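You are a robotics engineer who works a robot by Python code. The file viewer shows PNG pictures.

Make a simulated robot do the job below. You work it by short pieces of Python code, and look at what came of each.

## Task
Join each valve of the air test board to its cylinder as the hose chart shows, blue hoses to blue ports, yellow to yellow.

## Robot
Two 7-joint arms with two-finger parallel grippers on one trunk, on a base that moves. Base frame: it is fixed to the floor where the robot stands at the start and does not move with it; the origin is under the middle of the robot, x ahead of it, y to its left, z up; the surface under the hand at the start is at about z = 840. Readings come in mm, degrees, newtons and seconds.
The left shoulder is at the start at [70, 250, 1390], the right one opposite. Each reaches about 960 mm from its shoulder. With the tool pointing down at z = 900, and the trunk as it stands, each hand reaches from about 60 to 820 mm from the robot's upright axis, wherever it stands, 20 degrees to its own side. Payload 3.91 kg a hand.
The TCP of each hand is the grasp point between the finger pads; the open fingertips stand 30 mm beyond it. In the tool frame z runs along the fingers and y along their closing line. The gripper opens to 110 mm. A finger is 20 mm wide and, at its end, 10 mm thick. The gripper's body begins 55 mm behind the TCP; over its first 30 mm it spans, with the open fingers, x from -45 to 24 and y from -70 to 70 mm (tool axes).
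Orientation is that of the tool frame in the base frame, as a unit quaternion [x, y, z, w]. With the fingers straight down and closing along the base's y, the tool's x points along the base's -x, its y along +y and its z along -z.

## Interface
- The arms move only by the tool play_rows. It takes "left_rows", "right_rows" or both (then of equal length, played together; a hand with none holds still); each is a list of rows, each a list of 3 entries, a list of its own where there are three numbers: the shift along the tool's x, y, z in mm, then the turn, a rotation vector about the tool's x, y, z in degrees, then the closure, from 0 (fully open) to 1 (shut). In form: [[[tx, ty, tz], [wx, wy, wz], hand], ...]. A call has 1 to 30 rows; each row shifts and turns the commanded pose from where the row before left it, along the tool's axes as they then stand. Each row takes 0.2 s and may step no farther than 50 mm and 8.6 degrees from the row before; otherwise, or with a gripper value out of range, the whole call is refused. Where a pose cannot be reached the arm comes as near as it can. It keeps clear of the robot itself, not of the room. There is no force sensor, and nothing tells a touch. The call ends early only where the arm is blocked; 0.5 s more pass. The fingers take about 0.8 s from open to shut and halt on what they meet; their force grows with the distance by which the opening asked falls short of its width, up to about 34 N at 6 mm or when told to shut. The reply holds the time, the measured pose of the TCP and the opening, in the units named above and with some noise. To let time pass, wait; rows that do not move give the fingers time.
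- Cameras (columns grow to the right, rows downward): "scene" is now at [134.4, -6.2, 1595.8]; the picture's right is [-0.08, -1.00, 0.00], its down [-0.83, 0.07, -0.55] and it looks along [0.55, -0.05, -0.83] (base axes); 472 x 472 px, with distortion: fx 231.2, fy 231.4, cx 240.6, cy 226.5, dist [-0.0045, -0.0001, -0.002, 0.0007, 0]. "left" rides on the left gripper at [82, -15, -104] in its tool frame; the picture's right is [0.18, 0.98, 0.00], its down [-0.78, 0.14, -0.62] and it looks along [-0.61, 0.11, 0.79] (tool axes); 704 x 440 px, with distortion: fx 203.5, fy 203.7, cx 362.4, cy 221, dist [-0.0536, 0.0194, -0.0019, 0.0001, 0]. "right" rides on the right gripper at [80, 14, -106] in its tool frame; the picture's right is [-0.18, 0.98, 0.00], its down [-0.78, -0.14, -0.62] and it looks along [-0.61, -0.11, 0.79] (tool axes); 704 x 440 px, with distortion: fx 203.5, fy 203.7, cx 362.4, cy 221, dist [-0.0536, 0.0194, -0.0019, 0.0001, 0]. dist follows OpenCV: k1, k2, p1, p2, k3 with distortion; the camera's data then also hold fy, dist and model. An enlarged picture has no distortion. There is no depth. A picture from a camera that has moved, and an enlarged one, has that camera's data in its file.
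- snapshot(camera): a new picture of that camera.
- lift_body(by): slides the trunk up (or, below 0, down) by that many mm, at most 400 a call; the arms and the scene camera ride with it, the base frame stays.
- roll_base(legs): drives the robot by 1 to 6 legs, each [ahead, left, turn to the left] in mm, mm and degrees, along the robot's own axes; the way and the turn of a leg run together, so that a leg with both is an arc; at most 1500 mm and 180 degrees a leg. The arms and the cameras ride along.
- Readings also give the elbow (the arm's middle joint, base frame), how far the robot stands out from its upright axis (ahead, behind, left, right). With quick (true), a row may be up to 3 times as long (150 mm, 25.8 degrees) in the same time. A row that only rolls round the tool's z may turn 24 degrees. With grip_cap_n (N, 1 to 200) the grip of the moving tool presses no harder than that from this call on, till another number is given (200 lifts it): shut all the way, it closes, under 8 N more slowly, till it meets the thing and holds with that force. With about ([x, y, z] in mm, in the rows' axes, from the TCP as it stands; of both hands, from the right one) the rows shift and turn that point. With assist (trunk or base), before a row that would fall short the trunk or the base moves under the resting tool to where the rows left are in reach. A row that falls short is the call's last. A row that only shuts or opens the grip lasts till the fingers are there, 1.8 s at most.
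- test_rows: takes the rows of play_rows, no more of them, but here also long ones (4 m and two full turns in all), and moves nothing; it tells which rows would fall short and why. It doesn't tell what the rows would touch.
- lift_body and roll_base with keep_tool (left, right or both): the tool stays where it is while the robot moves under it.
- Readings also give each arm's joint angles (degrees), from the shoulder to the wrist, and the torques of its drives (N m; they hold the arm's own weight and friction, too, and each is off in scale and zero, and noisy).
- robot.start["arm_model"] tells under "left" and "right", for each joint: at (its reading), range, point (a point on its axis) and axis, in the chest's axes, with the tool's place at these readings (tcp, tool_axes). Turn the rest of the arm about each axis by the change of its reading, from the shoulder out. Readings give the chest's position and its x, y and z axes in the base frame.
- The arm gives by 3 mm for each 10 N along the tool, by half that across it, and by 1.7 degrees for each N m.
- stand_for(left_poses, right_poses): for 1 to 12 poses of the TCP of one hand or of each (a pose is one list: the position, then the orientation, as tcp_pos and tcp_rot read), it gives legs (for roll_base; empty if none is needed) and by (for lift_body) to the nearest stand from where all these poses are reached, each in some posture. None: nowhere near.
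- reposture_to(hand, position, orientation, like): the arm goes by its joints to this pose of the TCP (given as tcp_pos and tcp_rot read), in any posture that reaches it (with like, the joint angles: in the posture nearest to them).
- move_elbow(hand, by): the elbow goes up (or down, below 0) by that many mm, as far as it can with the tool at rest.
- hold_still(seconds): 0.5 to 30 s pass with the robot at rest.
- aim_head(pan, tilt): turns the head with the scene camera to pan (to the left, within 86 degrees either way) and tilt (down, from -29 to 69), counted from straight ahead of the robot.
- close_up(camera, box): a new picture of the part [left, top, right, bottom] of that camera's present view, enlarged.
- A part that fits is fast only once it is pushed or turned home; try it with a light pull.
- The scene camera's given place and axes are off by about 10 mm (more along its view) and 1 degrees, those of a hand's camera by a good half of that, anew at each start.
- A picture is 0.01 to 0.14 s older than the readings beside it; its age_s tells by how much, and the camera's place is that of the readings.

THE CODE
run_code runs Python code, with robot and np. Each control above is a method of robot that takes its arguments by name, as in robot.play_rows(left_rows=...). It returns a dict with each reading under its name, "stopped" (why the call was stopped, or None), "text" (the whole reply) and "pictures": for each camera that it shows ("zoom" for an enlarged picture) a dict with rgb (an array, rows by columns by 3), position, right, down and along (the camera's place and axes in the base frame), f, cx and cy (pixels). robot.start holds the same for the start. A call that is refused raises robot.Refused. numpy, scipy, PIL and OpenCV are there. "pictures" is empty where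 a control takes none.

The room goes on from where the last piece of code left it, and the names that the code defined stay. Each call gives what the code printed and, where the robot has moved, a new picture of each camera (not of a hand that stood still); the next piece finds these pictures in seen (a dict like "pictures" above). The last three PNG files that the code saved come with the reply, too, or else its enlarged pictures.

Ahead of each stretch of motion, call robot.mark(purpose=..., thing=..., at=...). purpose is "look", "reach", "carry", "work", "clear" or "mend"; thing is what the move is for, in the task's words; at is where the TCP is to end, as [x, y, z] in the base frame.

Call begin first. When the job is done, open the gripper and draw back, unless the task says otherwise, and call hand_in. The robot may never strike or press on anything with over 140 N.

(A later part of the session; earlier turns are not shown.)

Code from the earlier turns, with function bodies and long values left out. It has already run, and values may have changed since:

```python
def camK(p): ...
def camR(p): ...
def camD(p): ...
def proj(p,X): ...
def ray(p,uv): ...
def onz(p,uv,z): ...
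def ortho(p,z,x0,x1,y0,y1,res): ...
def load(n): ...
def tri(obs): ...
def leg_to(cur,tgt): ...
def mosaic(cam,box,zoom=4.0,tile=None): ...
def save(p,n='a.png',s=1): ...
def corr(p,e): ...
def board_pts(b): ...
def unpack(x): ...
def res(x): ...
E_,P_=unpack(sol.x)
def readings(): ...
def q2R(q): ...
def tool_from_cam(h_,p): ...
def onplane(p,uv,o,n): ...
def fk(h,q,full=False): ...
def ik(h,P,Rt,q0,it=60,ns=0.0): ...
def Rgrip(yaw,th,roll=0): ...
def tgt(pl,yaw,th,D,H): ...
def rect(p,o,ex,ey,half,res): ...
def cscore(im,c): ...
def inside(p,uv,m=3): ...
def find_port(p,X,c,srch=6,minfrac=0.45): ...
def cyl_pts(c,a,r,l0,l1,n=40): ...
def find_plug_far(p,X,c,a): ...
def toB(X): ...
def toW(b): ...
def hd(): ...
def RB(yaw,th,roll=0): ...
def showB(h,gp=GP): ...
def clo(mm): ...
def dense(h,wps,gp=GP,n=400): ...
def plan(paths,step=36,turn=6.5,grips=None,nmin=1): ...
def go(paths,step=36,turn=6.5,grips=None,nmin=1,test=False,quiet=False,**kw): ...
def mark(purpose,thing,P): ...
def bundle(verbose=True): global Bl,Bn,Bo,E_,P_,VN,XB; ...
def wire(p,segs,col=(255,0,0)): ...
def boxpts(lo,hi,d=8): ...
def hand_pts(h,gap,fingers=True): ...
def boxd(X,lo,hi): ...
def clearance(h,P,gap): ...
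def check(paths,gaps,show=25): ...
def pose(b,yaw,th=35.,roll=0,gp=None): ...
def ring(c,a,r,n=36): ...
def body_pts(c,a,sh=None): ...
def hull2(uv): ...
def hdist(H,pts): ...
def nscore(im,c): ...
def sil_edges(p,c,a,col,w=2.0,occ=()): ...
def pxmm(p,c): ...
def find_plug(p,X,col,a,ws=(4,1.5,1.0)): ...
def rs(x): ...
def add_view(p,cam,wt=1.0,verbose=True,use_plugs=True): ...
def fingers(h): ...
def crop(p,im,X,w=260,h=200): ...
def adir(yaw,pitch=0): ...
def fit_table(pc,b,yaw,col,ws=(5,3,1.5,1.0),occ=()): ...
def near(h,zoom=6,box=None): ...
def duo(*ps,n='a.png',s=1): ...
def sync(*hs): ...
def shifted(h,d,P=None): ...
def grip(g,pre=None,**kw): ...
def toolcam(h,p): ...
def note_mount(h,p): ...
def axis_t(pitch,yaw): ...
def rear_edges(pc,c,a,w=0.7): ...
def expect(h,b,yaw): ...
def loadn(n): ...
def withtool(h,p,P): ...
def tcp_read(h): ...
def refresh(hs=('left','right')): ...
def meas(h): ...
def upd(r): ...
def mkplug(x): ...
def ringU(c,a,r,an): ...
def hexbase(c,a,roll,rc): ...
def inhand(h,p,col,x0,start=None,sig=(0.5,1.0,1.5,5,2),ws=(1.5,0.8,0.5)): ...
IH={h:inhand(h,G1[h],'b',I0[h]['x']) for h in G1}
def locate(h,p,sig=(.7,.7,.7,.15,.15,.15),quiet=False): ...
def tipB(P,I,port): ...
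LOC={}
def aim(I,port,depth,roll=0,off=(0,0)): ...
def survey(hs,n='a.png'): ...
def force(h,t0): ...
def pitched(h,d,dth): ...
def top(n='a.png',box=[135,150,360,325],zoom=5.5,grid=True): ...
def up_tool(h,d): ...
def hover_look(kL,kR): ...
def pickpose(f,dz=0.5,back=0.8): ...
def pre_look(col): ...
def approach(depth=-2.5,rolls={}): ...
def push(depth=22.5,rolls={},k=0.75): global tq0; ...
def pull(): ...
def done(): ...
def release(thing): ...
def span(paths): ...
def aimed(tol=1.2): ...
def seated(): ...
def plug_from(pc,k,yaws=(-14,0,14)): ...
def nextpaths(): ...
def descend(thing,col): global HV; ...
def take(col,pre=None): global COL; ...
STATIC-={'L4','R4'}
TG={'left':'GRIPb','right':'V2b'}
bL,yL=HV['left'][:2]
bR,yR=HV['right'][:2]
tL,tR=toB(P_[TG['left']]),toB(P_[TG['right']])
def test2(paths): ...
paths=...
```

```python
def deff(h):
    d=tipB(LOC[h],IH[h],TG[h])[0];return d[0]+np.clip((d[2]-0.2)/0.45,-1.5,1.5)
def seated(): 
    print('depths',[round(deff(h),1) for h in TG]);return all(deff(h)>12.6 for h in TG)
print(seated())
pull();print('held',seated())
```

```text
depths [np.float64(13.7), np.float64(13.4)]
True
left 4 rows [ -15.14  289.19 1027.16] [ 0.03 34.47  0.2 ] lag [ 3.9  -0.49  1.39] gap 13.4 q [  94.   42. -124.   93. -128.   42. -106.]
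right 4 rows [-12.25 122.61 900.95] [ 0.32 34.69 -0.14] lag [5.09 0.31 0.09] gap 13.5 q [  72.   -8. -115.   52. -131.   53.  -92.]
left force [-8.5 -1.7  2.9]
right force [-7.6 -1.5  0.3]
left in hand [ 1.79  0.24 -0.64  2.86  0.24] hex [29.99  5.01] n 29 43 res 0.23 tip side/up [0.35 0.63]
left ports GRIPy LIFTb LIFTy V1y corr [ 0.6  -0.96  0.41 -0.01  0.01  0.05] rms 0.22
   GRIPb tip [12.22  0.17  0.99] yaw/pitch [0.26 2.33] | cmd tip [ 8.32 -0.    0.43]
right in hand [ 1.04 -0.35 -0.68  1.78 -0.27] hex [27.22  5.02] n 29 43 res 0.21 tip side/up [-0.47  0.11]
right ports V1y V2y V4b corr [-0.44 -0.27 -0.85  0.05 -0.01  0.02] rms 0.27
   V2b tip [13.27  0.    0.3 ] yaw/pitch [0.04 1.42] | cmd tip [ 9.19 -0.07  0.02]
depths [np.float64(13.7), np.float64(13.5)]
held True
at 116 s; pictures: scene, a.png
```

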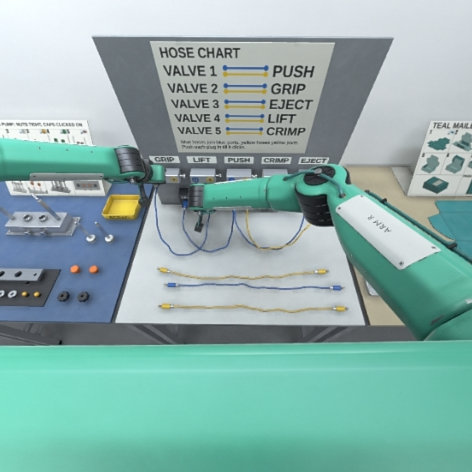

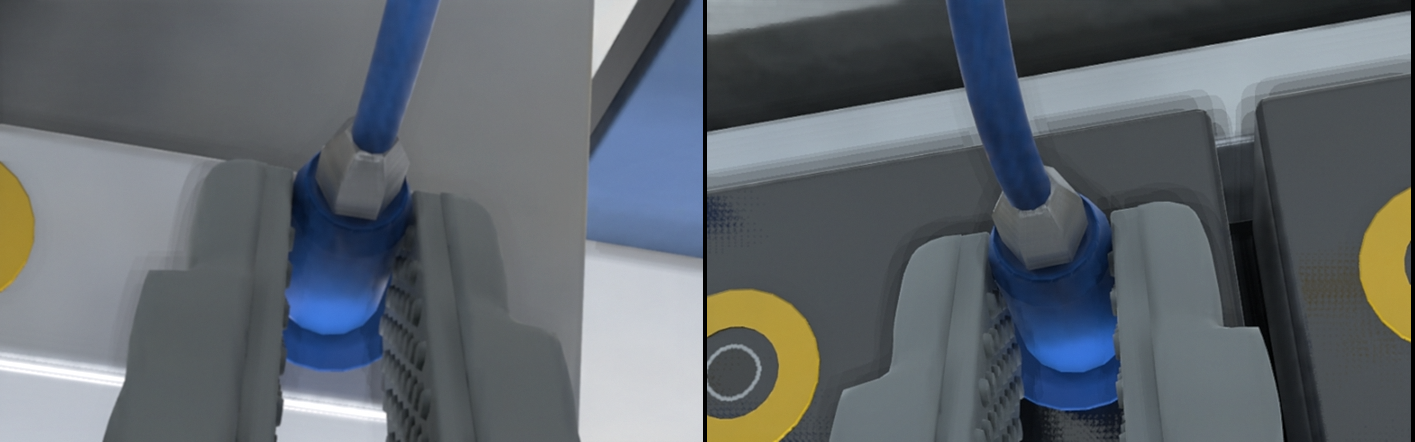

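```python
done();SC=top('b.png',zoom=5.5,box=[140,255,360,325])
bL,yL=plug_from(SC,'L5');bR,yR=plug_from(SC,'R5')
def nextpaths(): return {'left':[up_tool('left',38),pose([-150,305,1052],8),pose(bL+[-8,18,120],yL-26),pose(bL+[-1,-6,36],yL)],
       'right':[up_tool('right',42),pose([-150,112,1005],-5),pose([-245,-30,1015],-35),pose(bR+[-8,55,105],yR+12),pose(bR+[0,6,36],yR)]}
check(nextpaths(),{'left':27,'right':27});test2(nextpaths())
```

```text
L5 [-265.8  267.5  848.2] 76.1 67 0.05 moved [-0.7  0.7  0. ]
R5 [-265.6 -283.4  848.2] -85.8 69 0.03 moved [-0.4  3.9  0. ]
clear {('left', 'cyl'): (8.0, 0.0), ('left', 'GRIPb'): (5.2, 0.0), ('right', 'valves'): (6.3, 0.0), ('right', 'PUSHb'): (22.2, 0.05), ('right', 'V2b'): (5.1, 0.0)} hands 55
every row is in reach
at 116 s; pictures: scene, b.png
```

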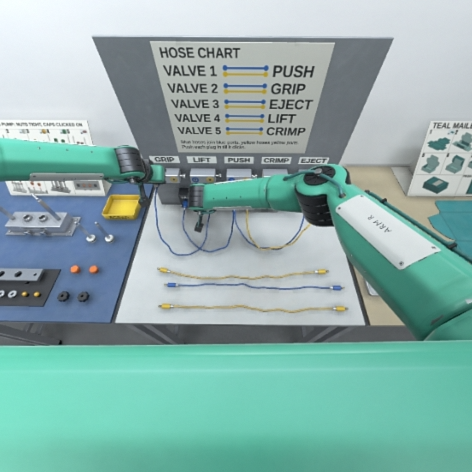

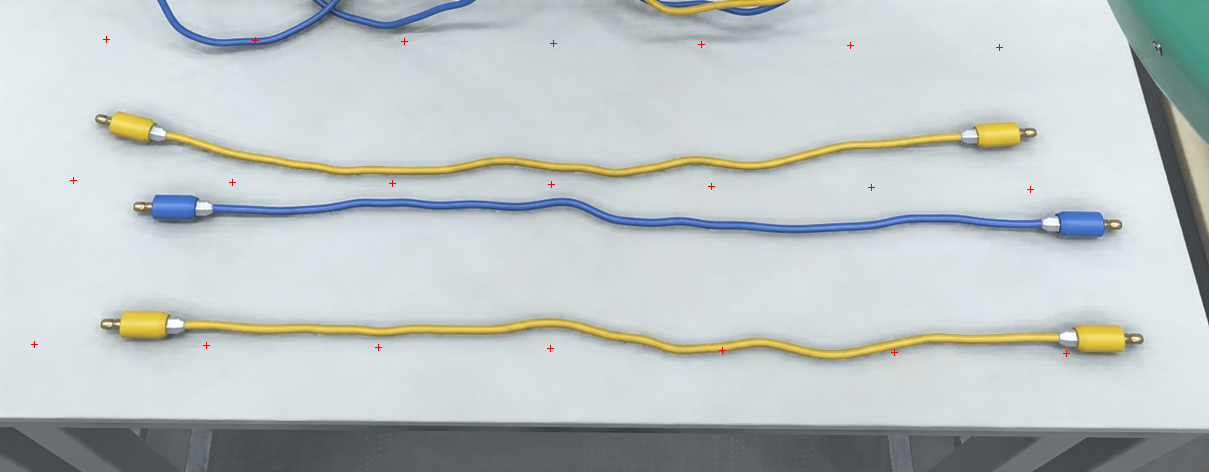

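```python
release('third blue hose')
paths=nextpaths();mark('reach','second yellow hose',paths['left'][-1])
r=go(paths,step=38)
HV=hover_look('L5','R5')
SC=top('b.png',zoom=4.5)
```

```text
left [ -18.21  288.69 1025.59] [ 0.05 33.92  0.18] gap 27.2 None
right [-17.81 123.51 900.2 ] [-0.27 34.1  -0.16] gap 27.1 None
left 20 rows [-267.38  260.47  883.75] [75.94 35.1   0.05] lag [-0.55 -1.08 -0.47] gap 27.2 q [  66.   33. -113.  104. -134.   95.  -20.]
right 20 rows [-265.68 -278.27  884.01] [-85.54  34.96  -0.22] lag [-0.1  -0.89 -0.21] gap 27.1 q [  69.   35. -116.  102. -126.   93.  -12.]
L5 [-266.2  268.   848.2] 76.2 59 0.07 vs scene [-0.4  0.5  0. ]
R5 [-266.3 -282.8  848.2] -86.1 47 0.04 vs scene [-0.7  0.5  0. ]
at 122 s; pictures: scene, right, left, a.png, b.png
```

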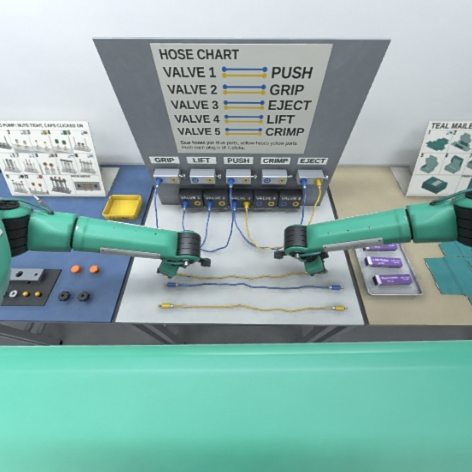

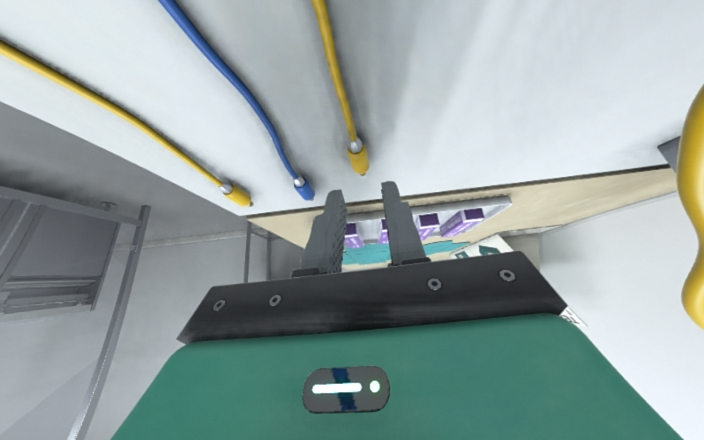

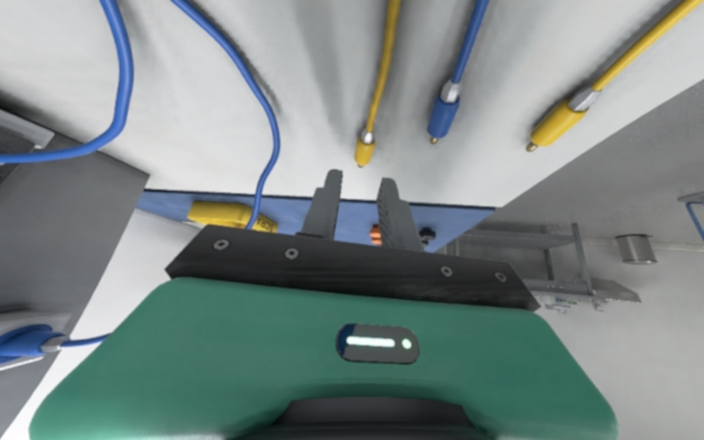

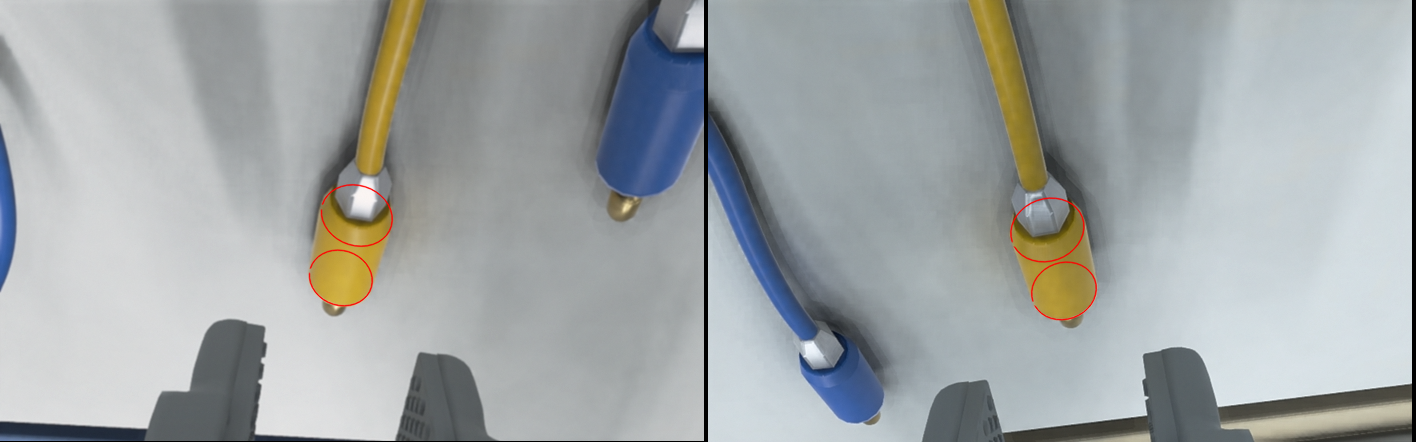

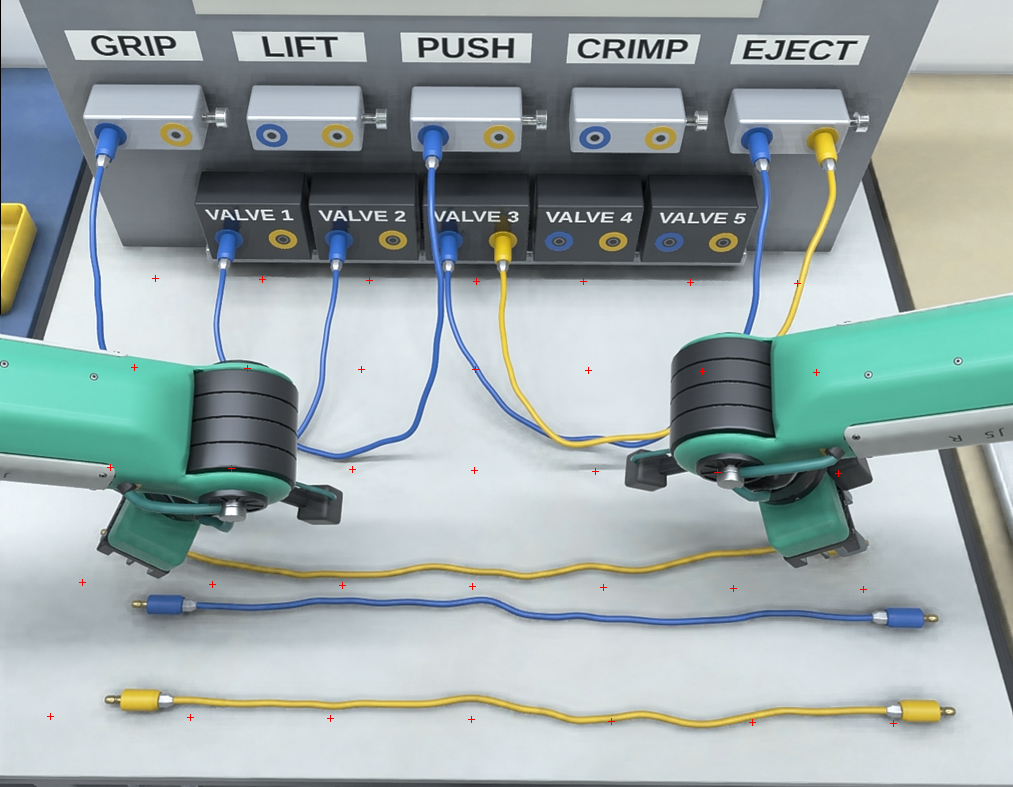

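```python
descend('second yellow hose','y')
```

```text
left hand [-267.   260.6  883.6] plug [-265.9  267.7  848.2]
right hand [-265.2 -278.1  884.3] plug [-265.9 -283.3  848.2]
left 5 rows [-266.59  267.32  849.6 ] [76.01 35.11  0.11] lag [-0.41  0.58  0.88] gap 27.2 q [  64.   32. -114.   99. -136.   92.  -20.]
right 5 rows [-265.13 -281.97  847.9 ] [-86.05  35.08   0.2 ] lag [ 0.8   0.31 -0.82] gap 27.1 q [  66.   34. -117.   98. -128.   90.  -12.]
left plug now [-265.9  270.9  848.2] 76.2 38 expect in hand (hover fit) [ 0.54  0.   -1.38  0.    0.  ] (this fit) [ 3.65  0.   -1.38  0.    0.  ]
right plug now [-264.4 -284.4  848.2] -86.4 34 expect in hand (hover fit) [1.26 0.   0.32 0.   0.  ] (this fit) [2.44 0.   0.31 0.   0.  ]
at 123 s; pictures: scene, right, left, a.png
```

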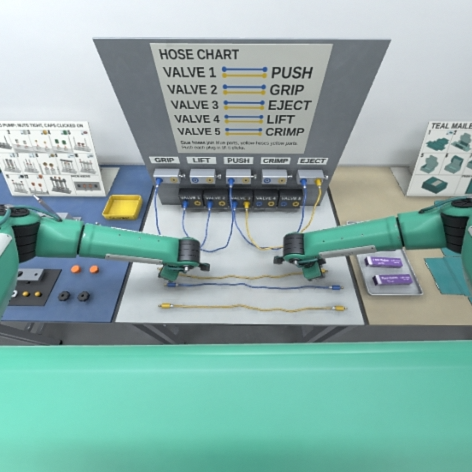

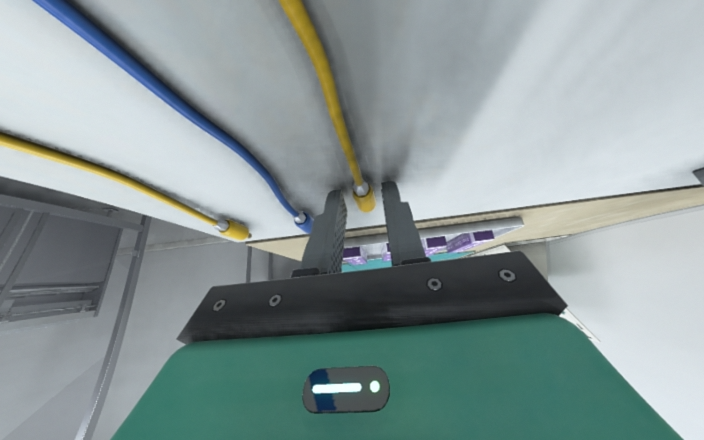

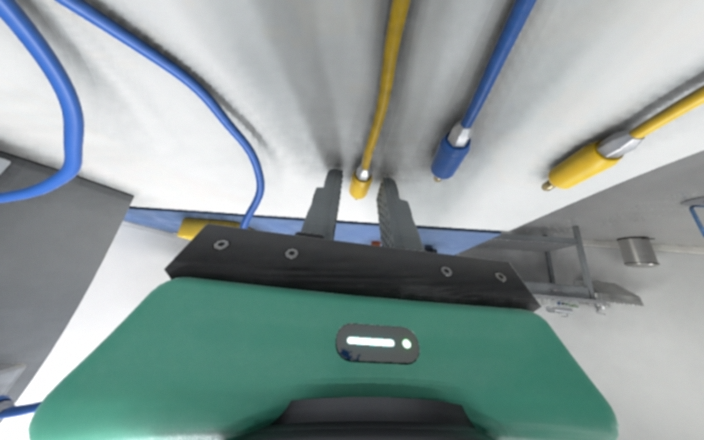

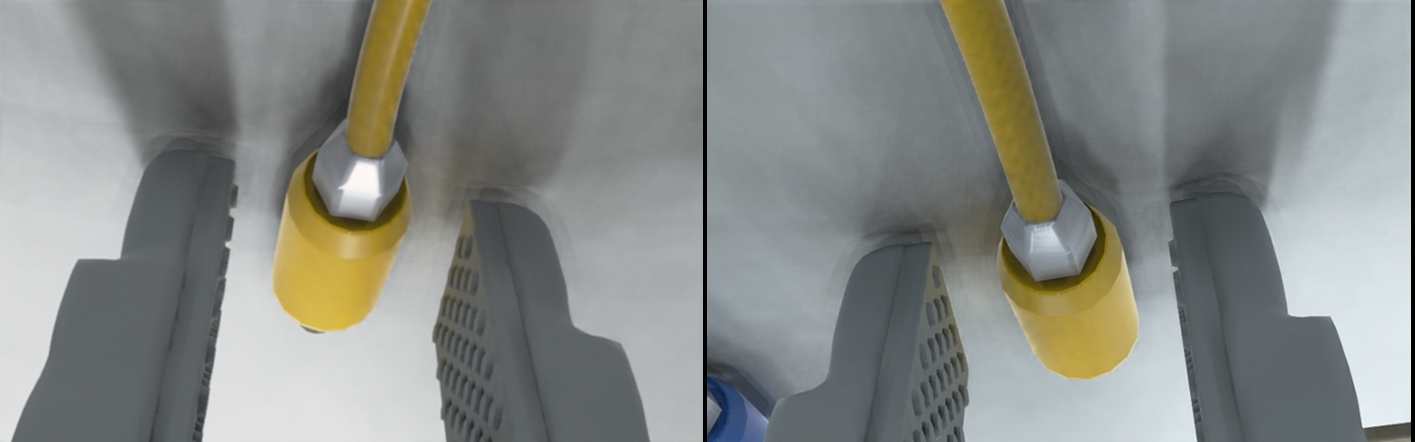

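```python
take('y');STATIC-={'L5','R5'}
TG={'left':'GRIPy','right':'V2y'};RO={'left':-12,'right':-18}
bL,yL=HV['left'][:2];bR,yR=HV['right'][:2]
tL,tR=toB(P_[TG['left']]),toB(P_[TG['right']])
paths={'left':[pose(bL+[-3,-4,32],yL-8),pose([-250,262,990],26,35,-6),pose(tL+[-135,4,16],2,35,-12),aim(IH['left'],TG['left'],-14,RO['left'])],
       'right':[pose(bR+[-4,10,38],yR+3),pose([-275,-140,985],-48),pose([-232,50,1000],-10,35,-8),pose(tR+[-112,12,36],0,35,-18),aim(IH['right'],TG['right'],-14,RO['right'])]}
check(paths,{'left':14,'right':14},show=40);test2(paths);span(paths)
check({h:[aim(IH[h],TG[h],14,RO[h])] for h in TG},{'left':27,'right':27},show=-99)
for h in TG: print(h,{k:round(float(v)) for k,v in clearance(h,aim(IH[h],TG[h],13.5,RO[h]),27).items() if v<40})
```

```text
left [-265.73  267.53  848.82] [76.46 34.95  0.15] gap 13.3 None
right [-265.28 -282.03  848.18] [-86.04  35.06   0.16] gap 13.2 None
left in hand [ 0.52  0.35 -0.66  0.82  0.4 ] hex [30.9   5.07] n 27 43 res 0.22 tip side/up [ 0.53 -0.29]
right in hand [ 1.22 -0.33  0.2   0.55 -0.08] hex [28.79  5.06] n 27 43 res 0.2 tip side/up [-0.36  0.44]
clear {('left', 'table'): (1.2, 0.0), ('left', 'cyl'): (29.0, 1.0), ('left', 'GRIPb'): (20.0, 1.0), ('right', 'table'): (1.2, 0.0), ('right', 'valves'): (29.8, 1.0), ('right', 'V3b'): (24.7, 1.0), ('right', 'PUSHb'): (15.1, 1.0), ('right', 'V2b'): (12.7, 1.0)} hands 19
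every row is in reach
plug distance [549. 547. 539. 523. 502. 480. 458. 434. 409. 381. 351. 319. 288. 256. 225. 200. 187. 182. 181. 184. 189. 196. 203. 206.]
clear {} hands 28
left {'cyl': 1, 'GRIPb': 12}
right {'valves': 2, 'cyl': 22, 'V3b': 18, 'PUSHb': 9, 'V2b': 6}
at 124 s; pictures: scene, right, left, a.png
```

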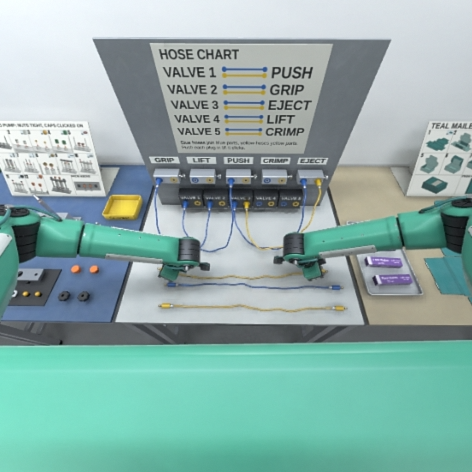

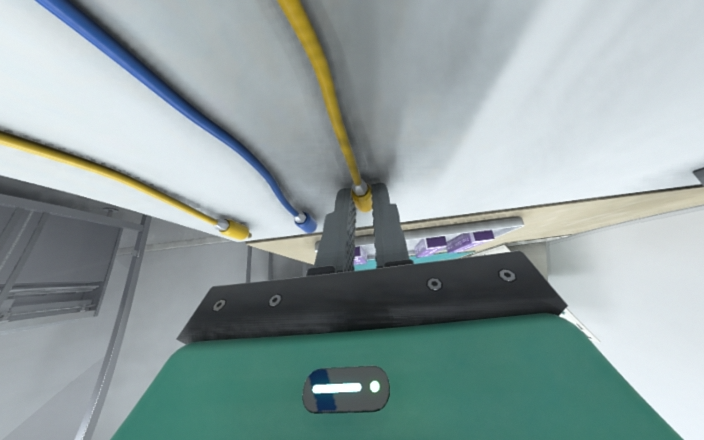

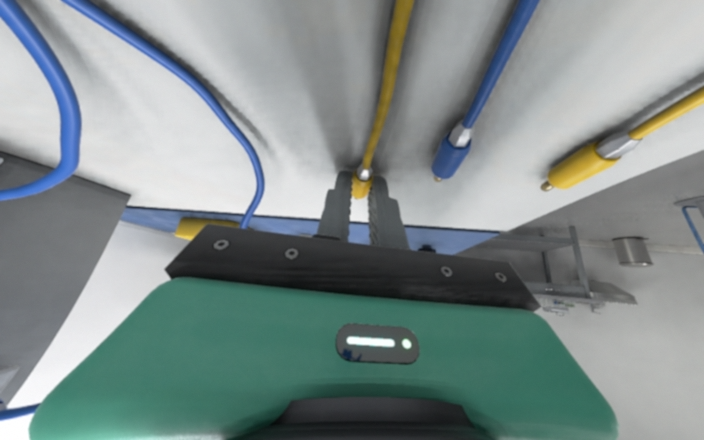

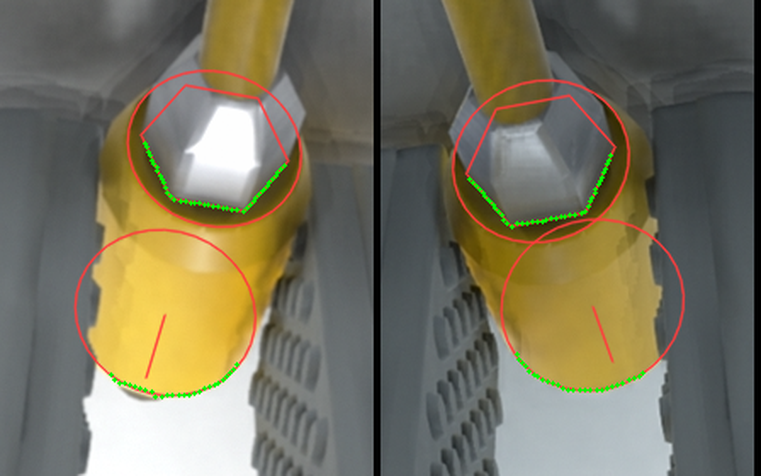

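```python
RO={'left':-15,'right':-15}
paths={'left':[pose(bL+[-3,-2,32],yL-10),pose([-250,285,985],22,35,-10),pose(tL+[-150,28,20],0,35,-15),pose(tL+[-80,3,4],0,35,-15),aim(IH['left'],TG['left'],-14,RO['left'])],
       'right':[pose(bR+[-4,10,38],yR+3),pose([-275,-140,985],-46),pose([-232,45,1000],-7,35,-5),pose(tR+[-112,10,36],0,35,-14),aim(IH['right'],TG['right'],-14,RO['right'])]}
check(paths,{'left':14,'right':14},show=40);test2(paths);span(paths)
```

```text
clear {('left', 'table'): (1.2, 0.0), ('left', 'cyl'): (29.0, 1.0), ('left', 'GRIPb'): (18.4, 1.0), ('right', 'table'): (1.2, 0.0), ('right', 'valves'): (29.8, 1.0), ('right', 'V3b'): (24.8, 1.0), ('right', 'PUSHb'): (14.8, 1.0), ('right', 'V2b'): (14.2, 1.0)} hands 39
every row is in reach
plug distance [549. 547. 541. 527. 509. 491. 473. 454. 435. 413. 390. 364. 337. 308. 278. 249. 226. 214. 208. 201. 193. 190. 194. 201. 206.]
at 124 s; pictures: scene
```

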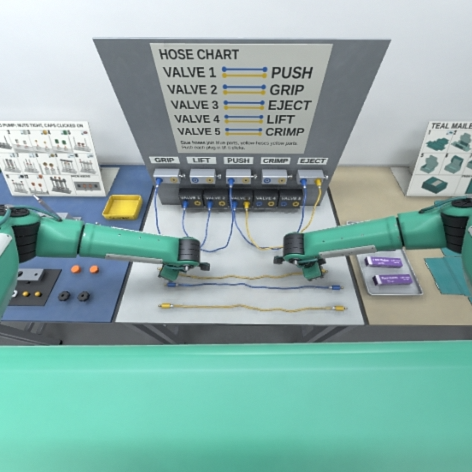

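```python
mark('carry','second yellow hose to VALVE 2 and GRIP',paths['right'][-1])
r=go(paths,step=32,turn=6)
BOX={'left':[20,10,480,250],'right':[60,60,640,300]}
survey(TG)
SC=top('b.png',zoom=4.5)
```

```text
left 23 rows [ -40.85  239.35 1026.63] [ -0.42  35.25 -15.17] lag [-0.75  1.63  0.7 ] gap 13.3 q [  90.   46. -118.   97. -130.   33.  -99.]
right 23 rows [-38.84  73.74 903.06] [ -0.04  35.23 -15.07] lag [ 1.88 -0.44  3.17] gap 13.3 q [  76.   -9. -124.   57. -128.   64.  -92.]
left in hand [ 0.47  0.31 -0.61  1.7   0.28] hex [31.19  5.06] n 28 43 res 0.18 tip side/up [0.43 0.15]
left ports GRIPy LIFTb LIFTy PUSHy V1y V2y corr [ 0.11 -0.22  1.2  -0.09 -0.06  0.01] rms 0.46
   GRIPy tip [-13.56   1.84   0.92] yaw/pitch [0.32 1.91] | cmd tip [-14.06   0.02   0.45]
right in hand [ 1.22 -0.38  0.28  1.06 -0.18] hex [29.06  5.04] n 26 43 res 0.21 tip side/up [-0.47  0.75]
right ports V1y V2y V4b V4y V5b V5y corr [-0.44 -1.56  0.52  0.14 -0.02  0.08] rms 0.09
   V2y tip [-12.26  -1.19   1.53] yaw/pitch [0.05 1.17] | cmd tip [-14.    -0.02   0.32]
at 130 s; pictures: scene, right, left, a.png, b.png
```

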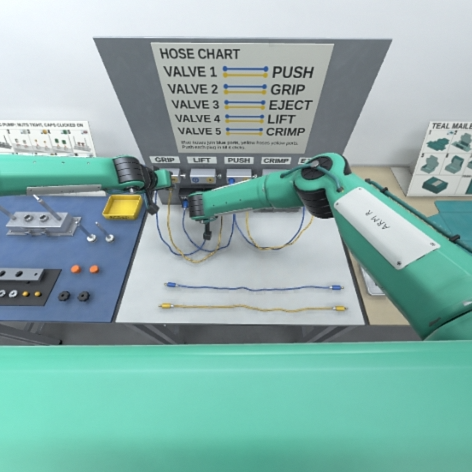

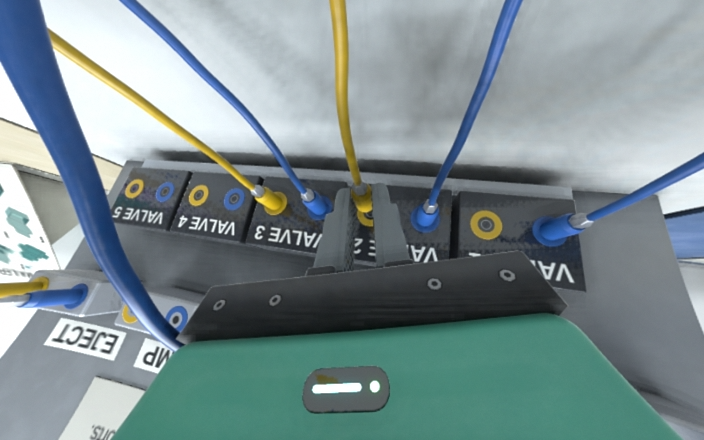

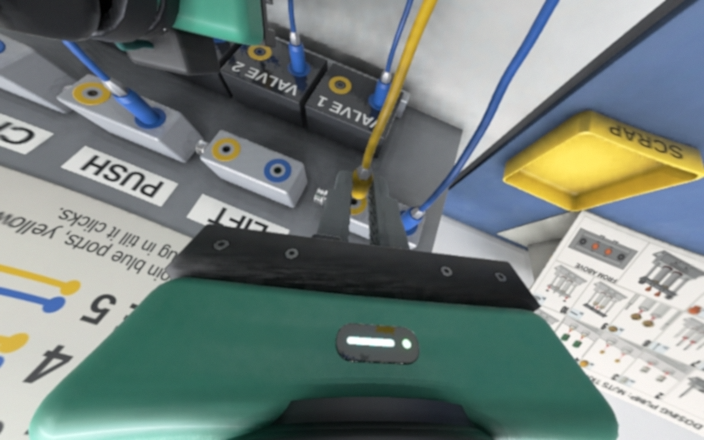

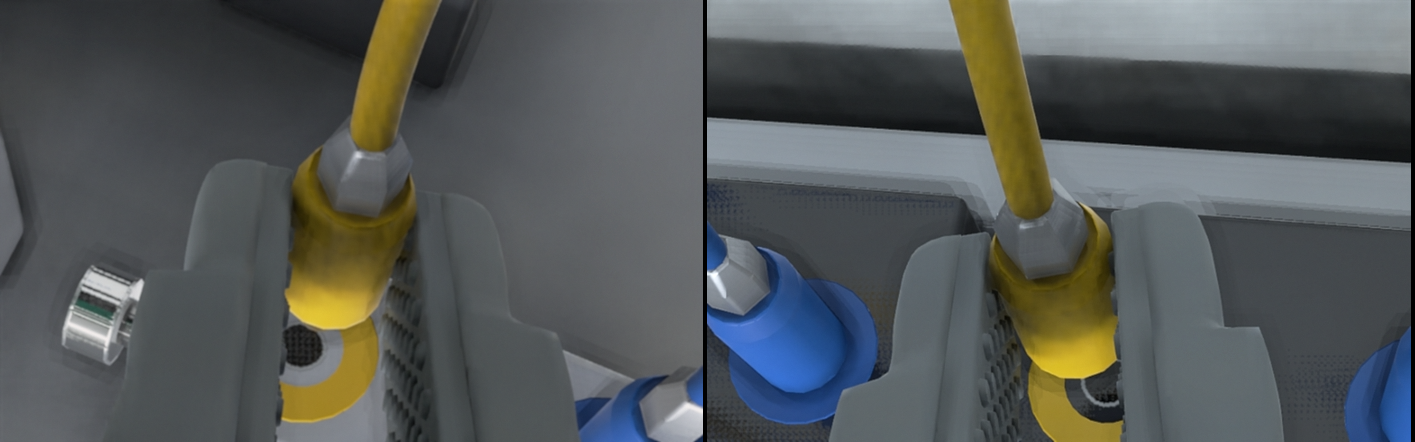

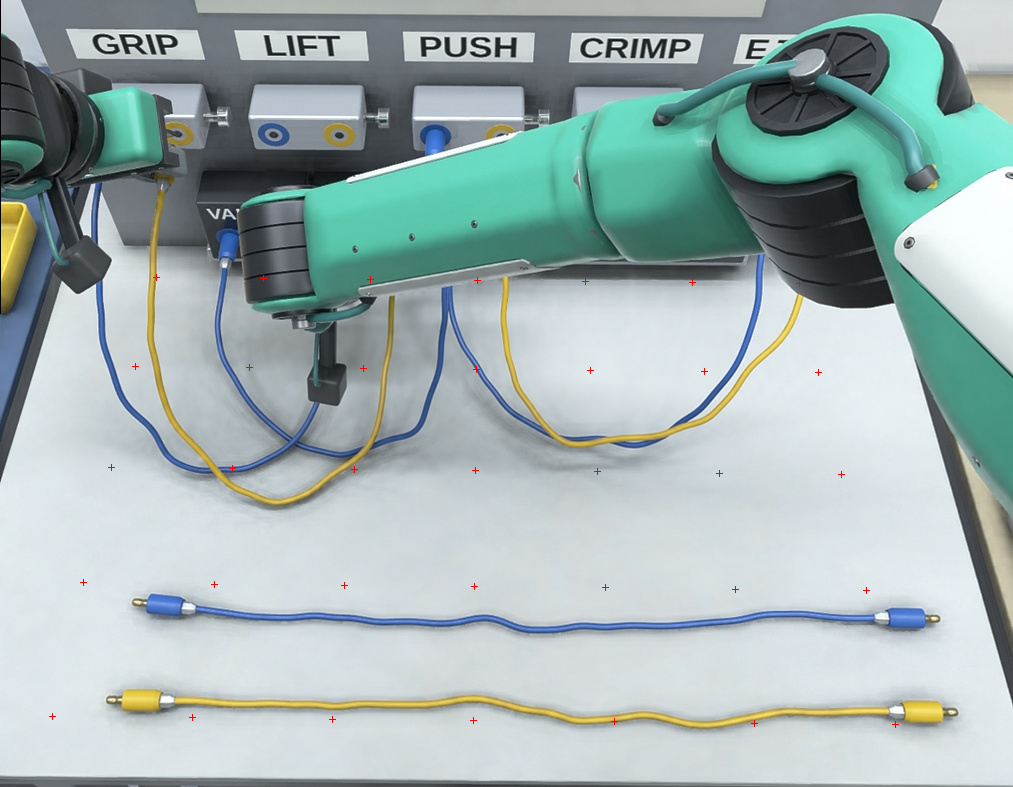

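```python
approach(rolls=RO)
if aimed():
    push(rolls=RO)
    if seated(): pull();print('held',seated())
SC=top('b.png',zoom=5.5)
```

```text
left 4 rows [ -29.32  238.75 1027.21] [ -0.09  33.94 -15.09] lag [-0.79  1.    1.33] gap 13.3 q [  92.   43. -121.   94. -125.   32. -101.]
right 4 rows [-29.68  74.88 899.62] [  0.08  34.6  -15.14] lag [-0.46  0.66 -0.2 ] gap 13.1 q [  75.  -10. -123.   55. -127.   63.  -94.]
left in hand [ 0.45  0.29 -0.58  1.78  0.25] hex [31.27  5.05] n 28 43 res 0.17 tip side/up [0.4  0.21]
left ports GRIPy LIFTb LIFTy PUSHy V1y V2y corr [-0.72 -1.39  0.32  0.01 -0.03  0.03] rms 0.12
   GRIPy tip [-3.29 -0.48  0.39] yaw/pitch [0.28 0.62] | cmd tip [-2.52 -0.01  0.07]
right in hand [ 1.22 -0.35  0.32  1.15 -0.08] hex [29.19  5.04] n 26 43 res 0.21 tip side/up [-0.39  0.83]
right ports V1y V4b V4y V5b V5y corr [-0.4  -0.17  0.01  0.02  0.03  0.04] rms 0.12
   V2y tip [-3.06  0.36 -0.25] yaw/pitch [0.19 0.74] | cmd tip [-2.5   0.1   0.06]
left 9 rows [ -12.76  237.39 1025.84] [ -0.04  33.28 -14.76] lag [-9.25 -0.37 -0.1 ] gap 13.3 q [  92.   40. -122.   89. -118.   30. -106.]
right 9 rows [-14.2   75.8  900.34] [  0.06  34.45 -15.11] lag [-9.98  1.62  0.45] gap 13.0 q [  74.  -11. -123.   48. -125.   61.  -99.]
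left force [18.1 -3.1 -4. ]
right force [17.5  5.4 -1.8]
left in hand [ 0.43  0.32 -0.7   4.47  0.25] hex [31.6   5.04] n 27 43 res 0.26 tip side/up [0.43 1.29]
left ports LIFTb LIFTy PUSHy V1y corr [ 0.38 -0.24  0.42 -0.08 -0.    0.09] rms 0.16
   GRIPy tip [13.56  0.35  0.47] yaw/pitch [0.89 2.67] | cmd tip [22.43  0.41  1.53]
right in hand [ 1.22 -0.34  0.17  1.22 -0.26] hex [29.4   5.04] n 26 43 res 0.2 tip side/up [-0.46  0.72]
right ports V1y V4b V4y V5b V5y corr [-1.3  -0.14  0.95  0.01  0.01  0.04] rms 0.11
   V2y tip [13.19  0.1   0.25] yaw/pitch [-0.01  0.72] | cmd tip [22.49  0.01  0.41]
depths [np.float64(14.2), np.float64(13.3)]
left 4 rows [ -11.47  238.31 1026.46] [ -0.02  33.46 -14.81] lag [4.91 0.55 0.52] gap 13.3 q [  92.   42. -121.   91. -121.   31. -104.]
right 4 rows [-12.35  75.24 900.04] [  0.02  34.88 -14.91] lag [5.18 1.06 0.15] gap 13.0 q [  75.  -10. -123.   51. -126.   62.  -96.]
left force [-4.5 -0.5  1. ]
right force [-5.4 -1.  -2. ]
left in hand [ 0.38  0.31 -0.68  4.25  0.3 ] hex [31.61  5.06] n 28 43 res 0.17 tip side/up [0.44 1.21]
left ports LIFTb LIFTy PUSHy V1y corr [-0.05 -1.22 -0.39  0.01 -0.02 -0.04] rms 0.29
   GRIPy tip [13.71  0.33  0.46] yaw/pitch [0.96 2.54] | cmd tip [9.53 0.26 0.92]
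right in hand [ 1.27 -0.28  0.17  1.2  -0.26] hex [29.39  5.03] n 25 43 res 0.2 tip side/up [-0.4  0.7]
right ports V1y V4b V4y V5b V5y corr [-0.95 -0.32 -0.93  0.06 -0.06  0.05] rms 0.14
   V2y tip [13.23  0.08  0.29] yaw/pitch [-0.02  1.07] | cmd tip [ 9.24 -0.08 -0.15]
depths [np.float64(14.3), np.float64(13.4)]
held True
at 135 s; pictures: scene, right, left, a.png, b.png
```

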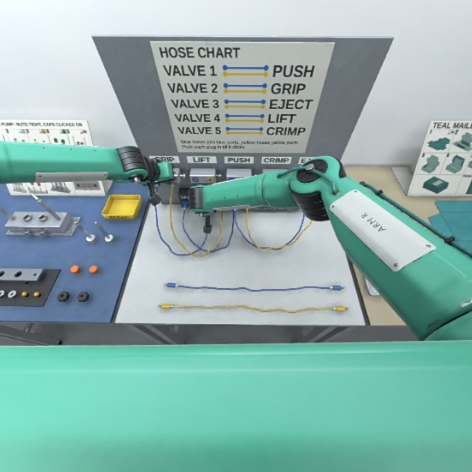

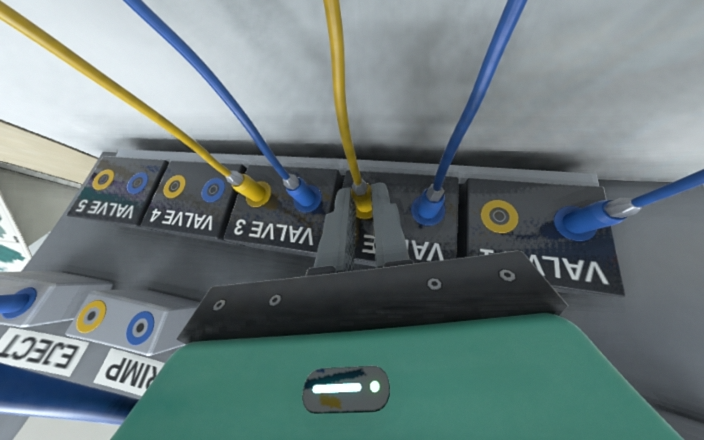

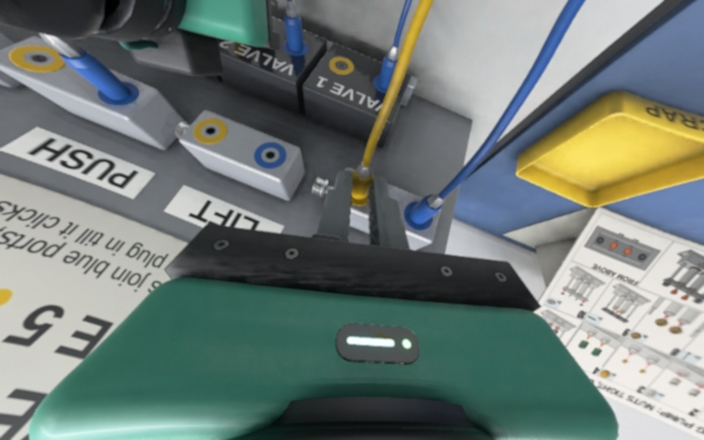

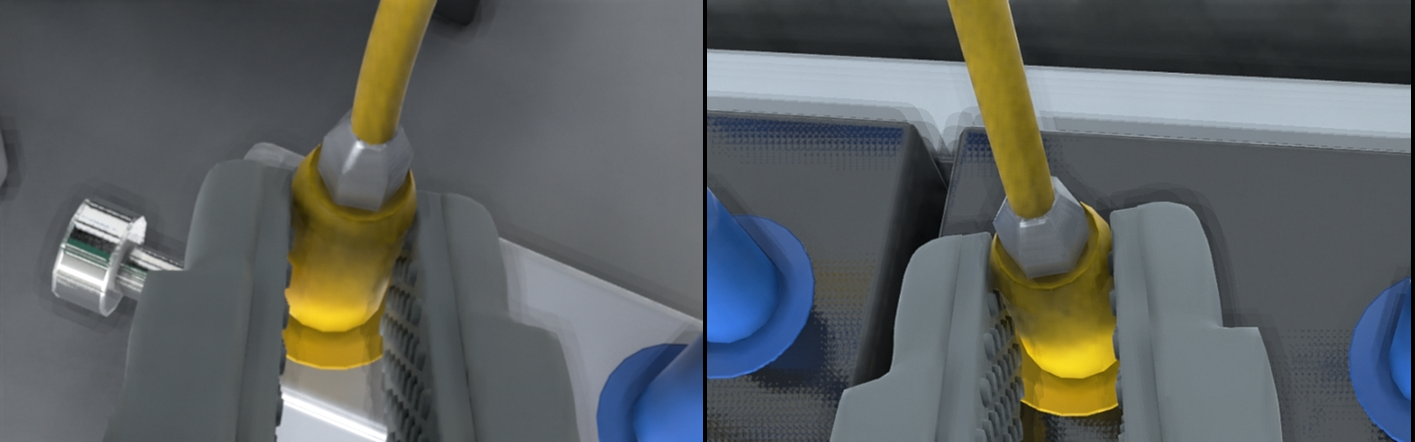

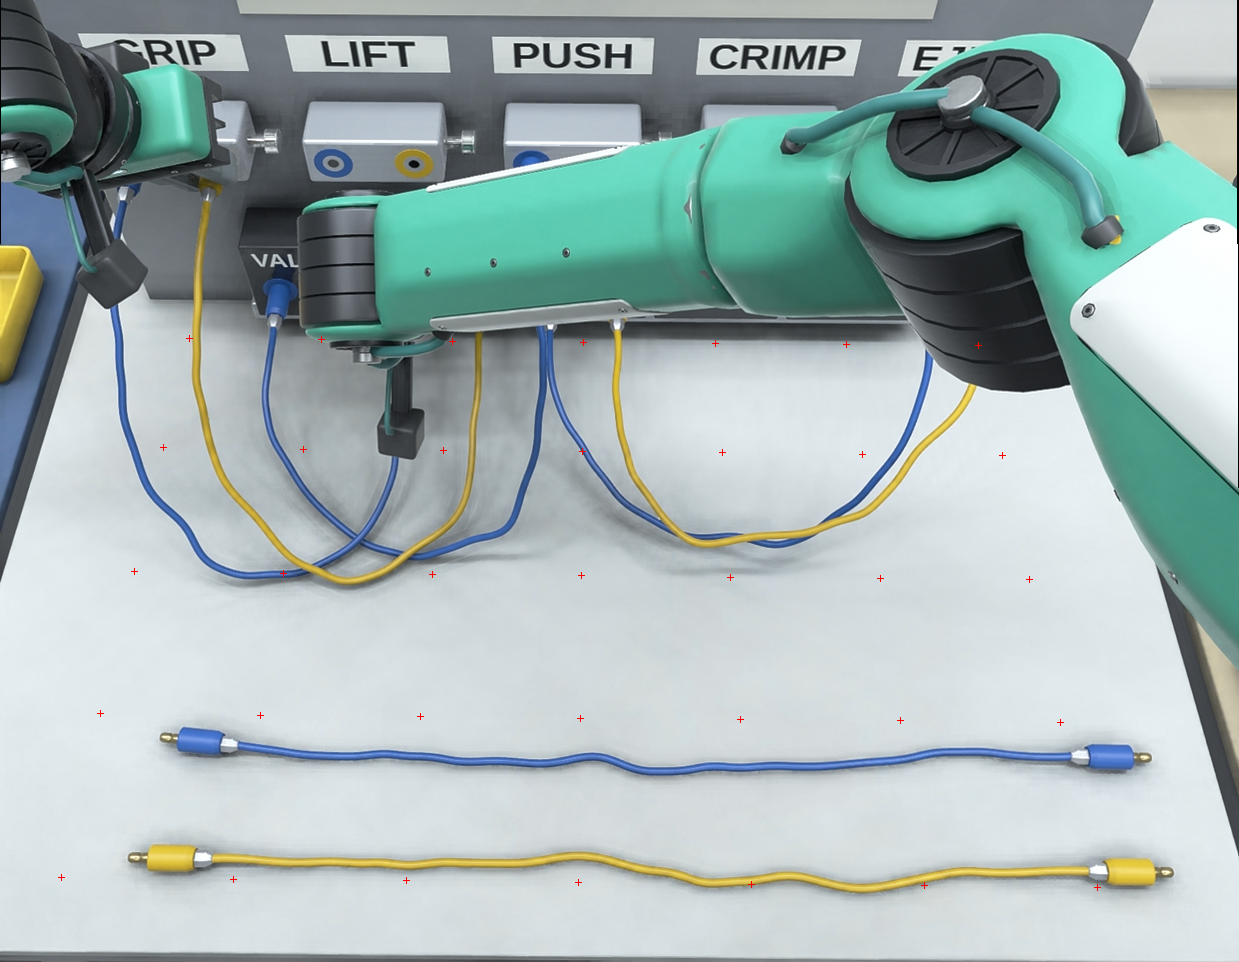

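```python
done()
bL,yL=plug_from(SC,'L7');bR,yR=plug_from(SC,'R7')
def nextpaths(): return {'left':[up_tool('left',38),pose([-160,278,1058],4,35,-12),pose(bL+[25,35,135],yL-34,35,-3),pose(bL+[0,-6,36],yL)],
       'right':[up_tool('right',42),pose([-150,96,1005],-2,35,-13),pose([-275,-40,1012],-34,35,-4),pose(bR+[8,60,100],yR+14),pose(bR+[0,6,36],yR)]}
check(nextpaths(),{'left':27,'right':27});test2(nextpaths())
```

```text
L7 [-389.7  235.9  848.2] 89.5 70 0.04 moved [-0.3 -0.1  0. ]
R7 [-392.4 -318.   848.2] -90.2 67 0.04 moved [-0.3  0.1  0. ]
clear {('left', 'cyl'): (5.2, 0.0), ('left', 'GRIPb'): (11.1, 0.0), ('left', 'GRIPy'): (3.4, 0.0), ('right', 'valves'): (6.5, 0.0), ('right', 'V3b'): (17.8, 0.0), ('right', 'PUSHb'): (3.7, 0.03), ('right', 'V2b'): (6.8, 0.0), ('right', 'V2y'): (3.3, 0.03)} hands 40
every row is in reach
at 135 s; pictures: scene
```

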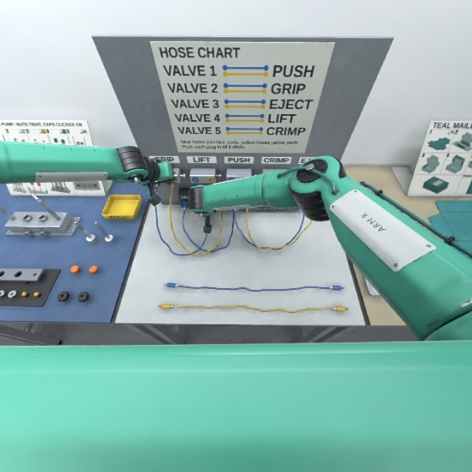

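```python
release('second yellow hose')
paths=nextpaths();mark('reach','third yellow hose',paths['left'][-1])
r=go(paths,step=38)
HV=hover_look('L7','R7')
SC=top('b.png',zoom=4.5)
```

```text
left [ -16.85  236.12 1025.68] [ -0.44  33.42 -14.92] gap 27.5 None
right [-17.71  75.36 899.83] [  0.17  34.27 -14.95] gap 26.8 None
left 21 rows [-388.93  229.62  884.29] [89.61 35.24  0.  ] lag [ 0.75 -0.28  0.07] gap 27.5 q [  61.   31. -114.  114. -129.  104.    5.]
right 21 rows [-393.26 -312.11  883.33] [-90.34  35.3   -0.1 ] lag [-0.87 -0.12 -0.89] gap 26.8 q [  69.   41. -126.  118. -130.   94.    6.]
L7 [-389.   234.2  848.2] 89.9 61 0.08 vs scene [ 0.7 -1.6  0. ]
R7 [-393.3 -319.2  848.2] -90.6 46 0.06 vs scene [-0.9 -1.2  0. ]
at 141 s; pictures: scene, right, left, a.png, b.png
```

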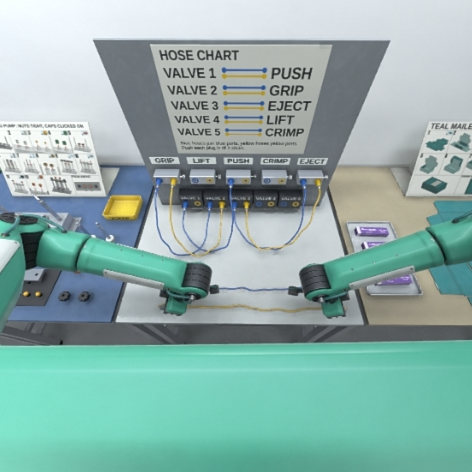

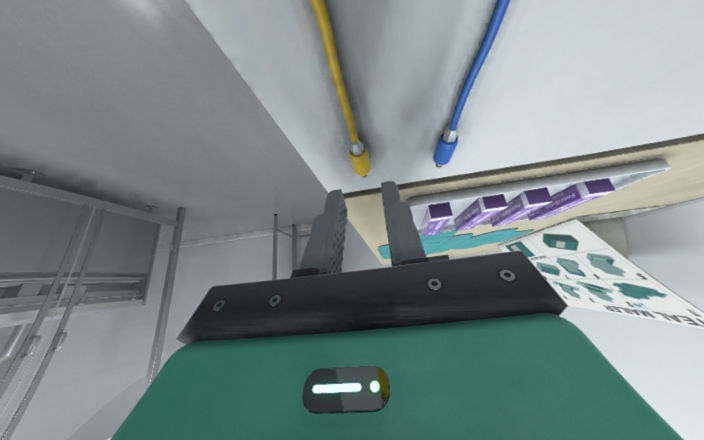

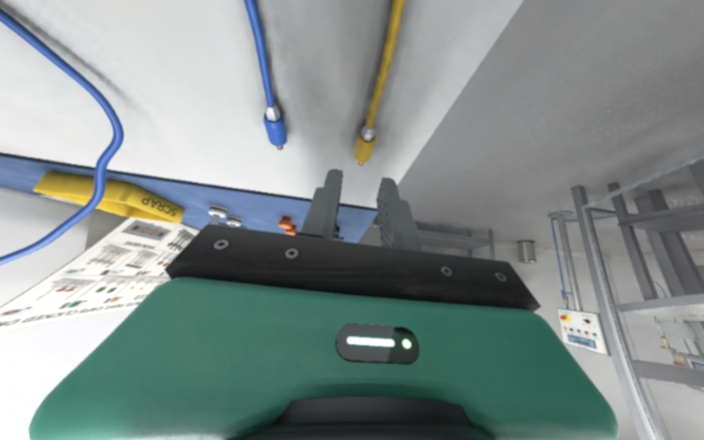

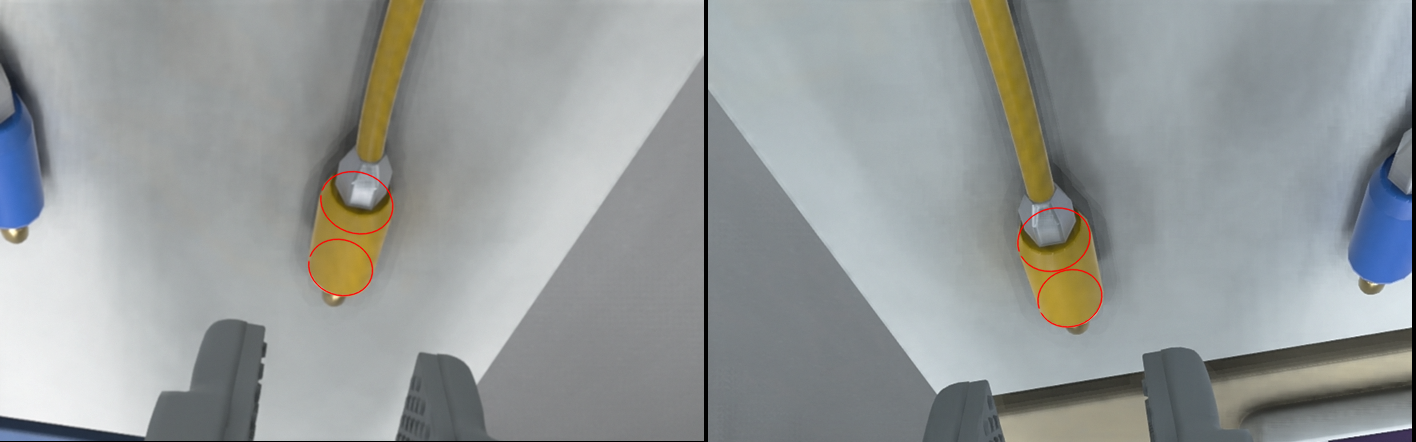

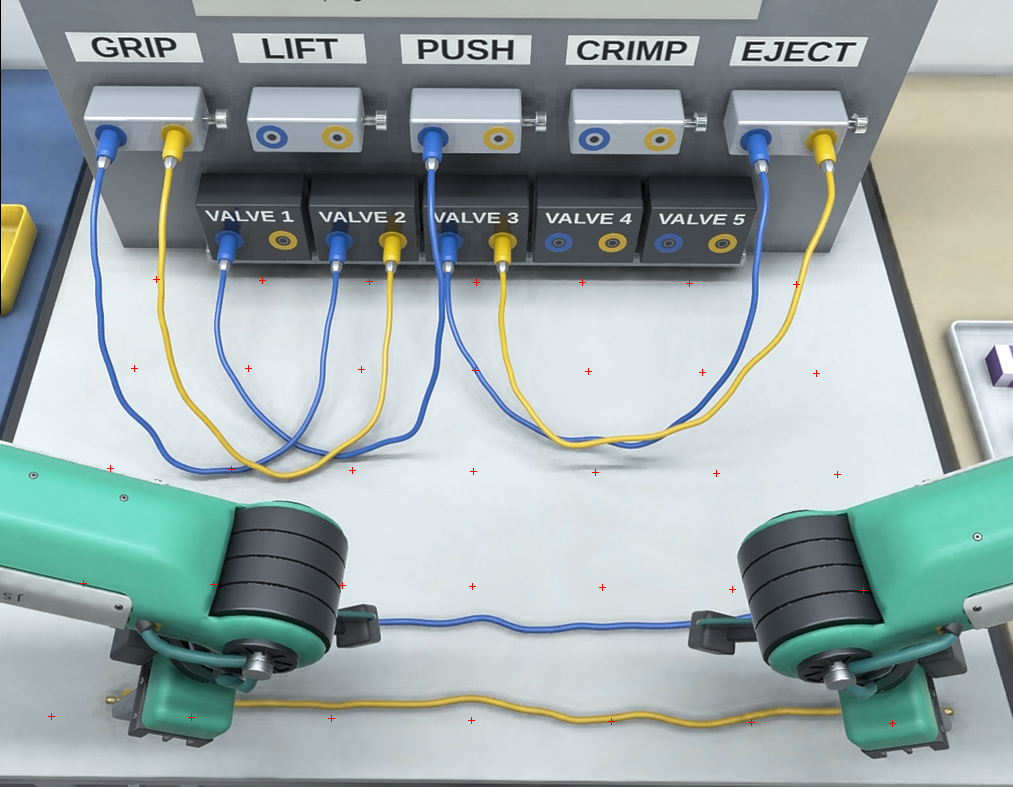

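```python
descend('third yellow hose','y')
```

```text
left hand [-389.4  230.1  884.7] plug [-389.5  235.7  848.2]
right hand [-392.6 -311.8  883.2] plug [-392.6 -318.2  848.2]
left 5 rows [-390.35  234.08  849.47] [89.65 34.72  0.2 ] lag [-0.8  -0.59  0.75] gap 27.5 q [  58.   31. -115.  109. -132.  100.    4.]
right 5 rows [-394.94 -316.03  849.52] [-90.28  34.73  -0.06] lag [-2.33  1.14  0.8 ] gap 26.8 q [  66.   40. -127.  114. -132.   90.    6.]
left plug now [-390.7  235.3  848.2] 90.4 28 expect in hand (hover fit) [ 1.6   0.   -1.24  0.    0.  ] (this fit) [ 1.24  0.   -1.24  0.    0.  ]
right plug now [-393.7 -319.3  848.2] -91.0 30 expect in hand (hover fit) [ 2.14  0.   -1.29  0.    0.  ] (this fit) [ 3.23  0.   -1.29  0.    0.  ]
at 142 s; pictures: scene, right, left, a.png
```

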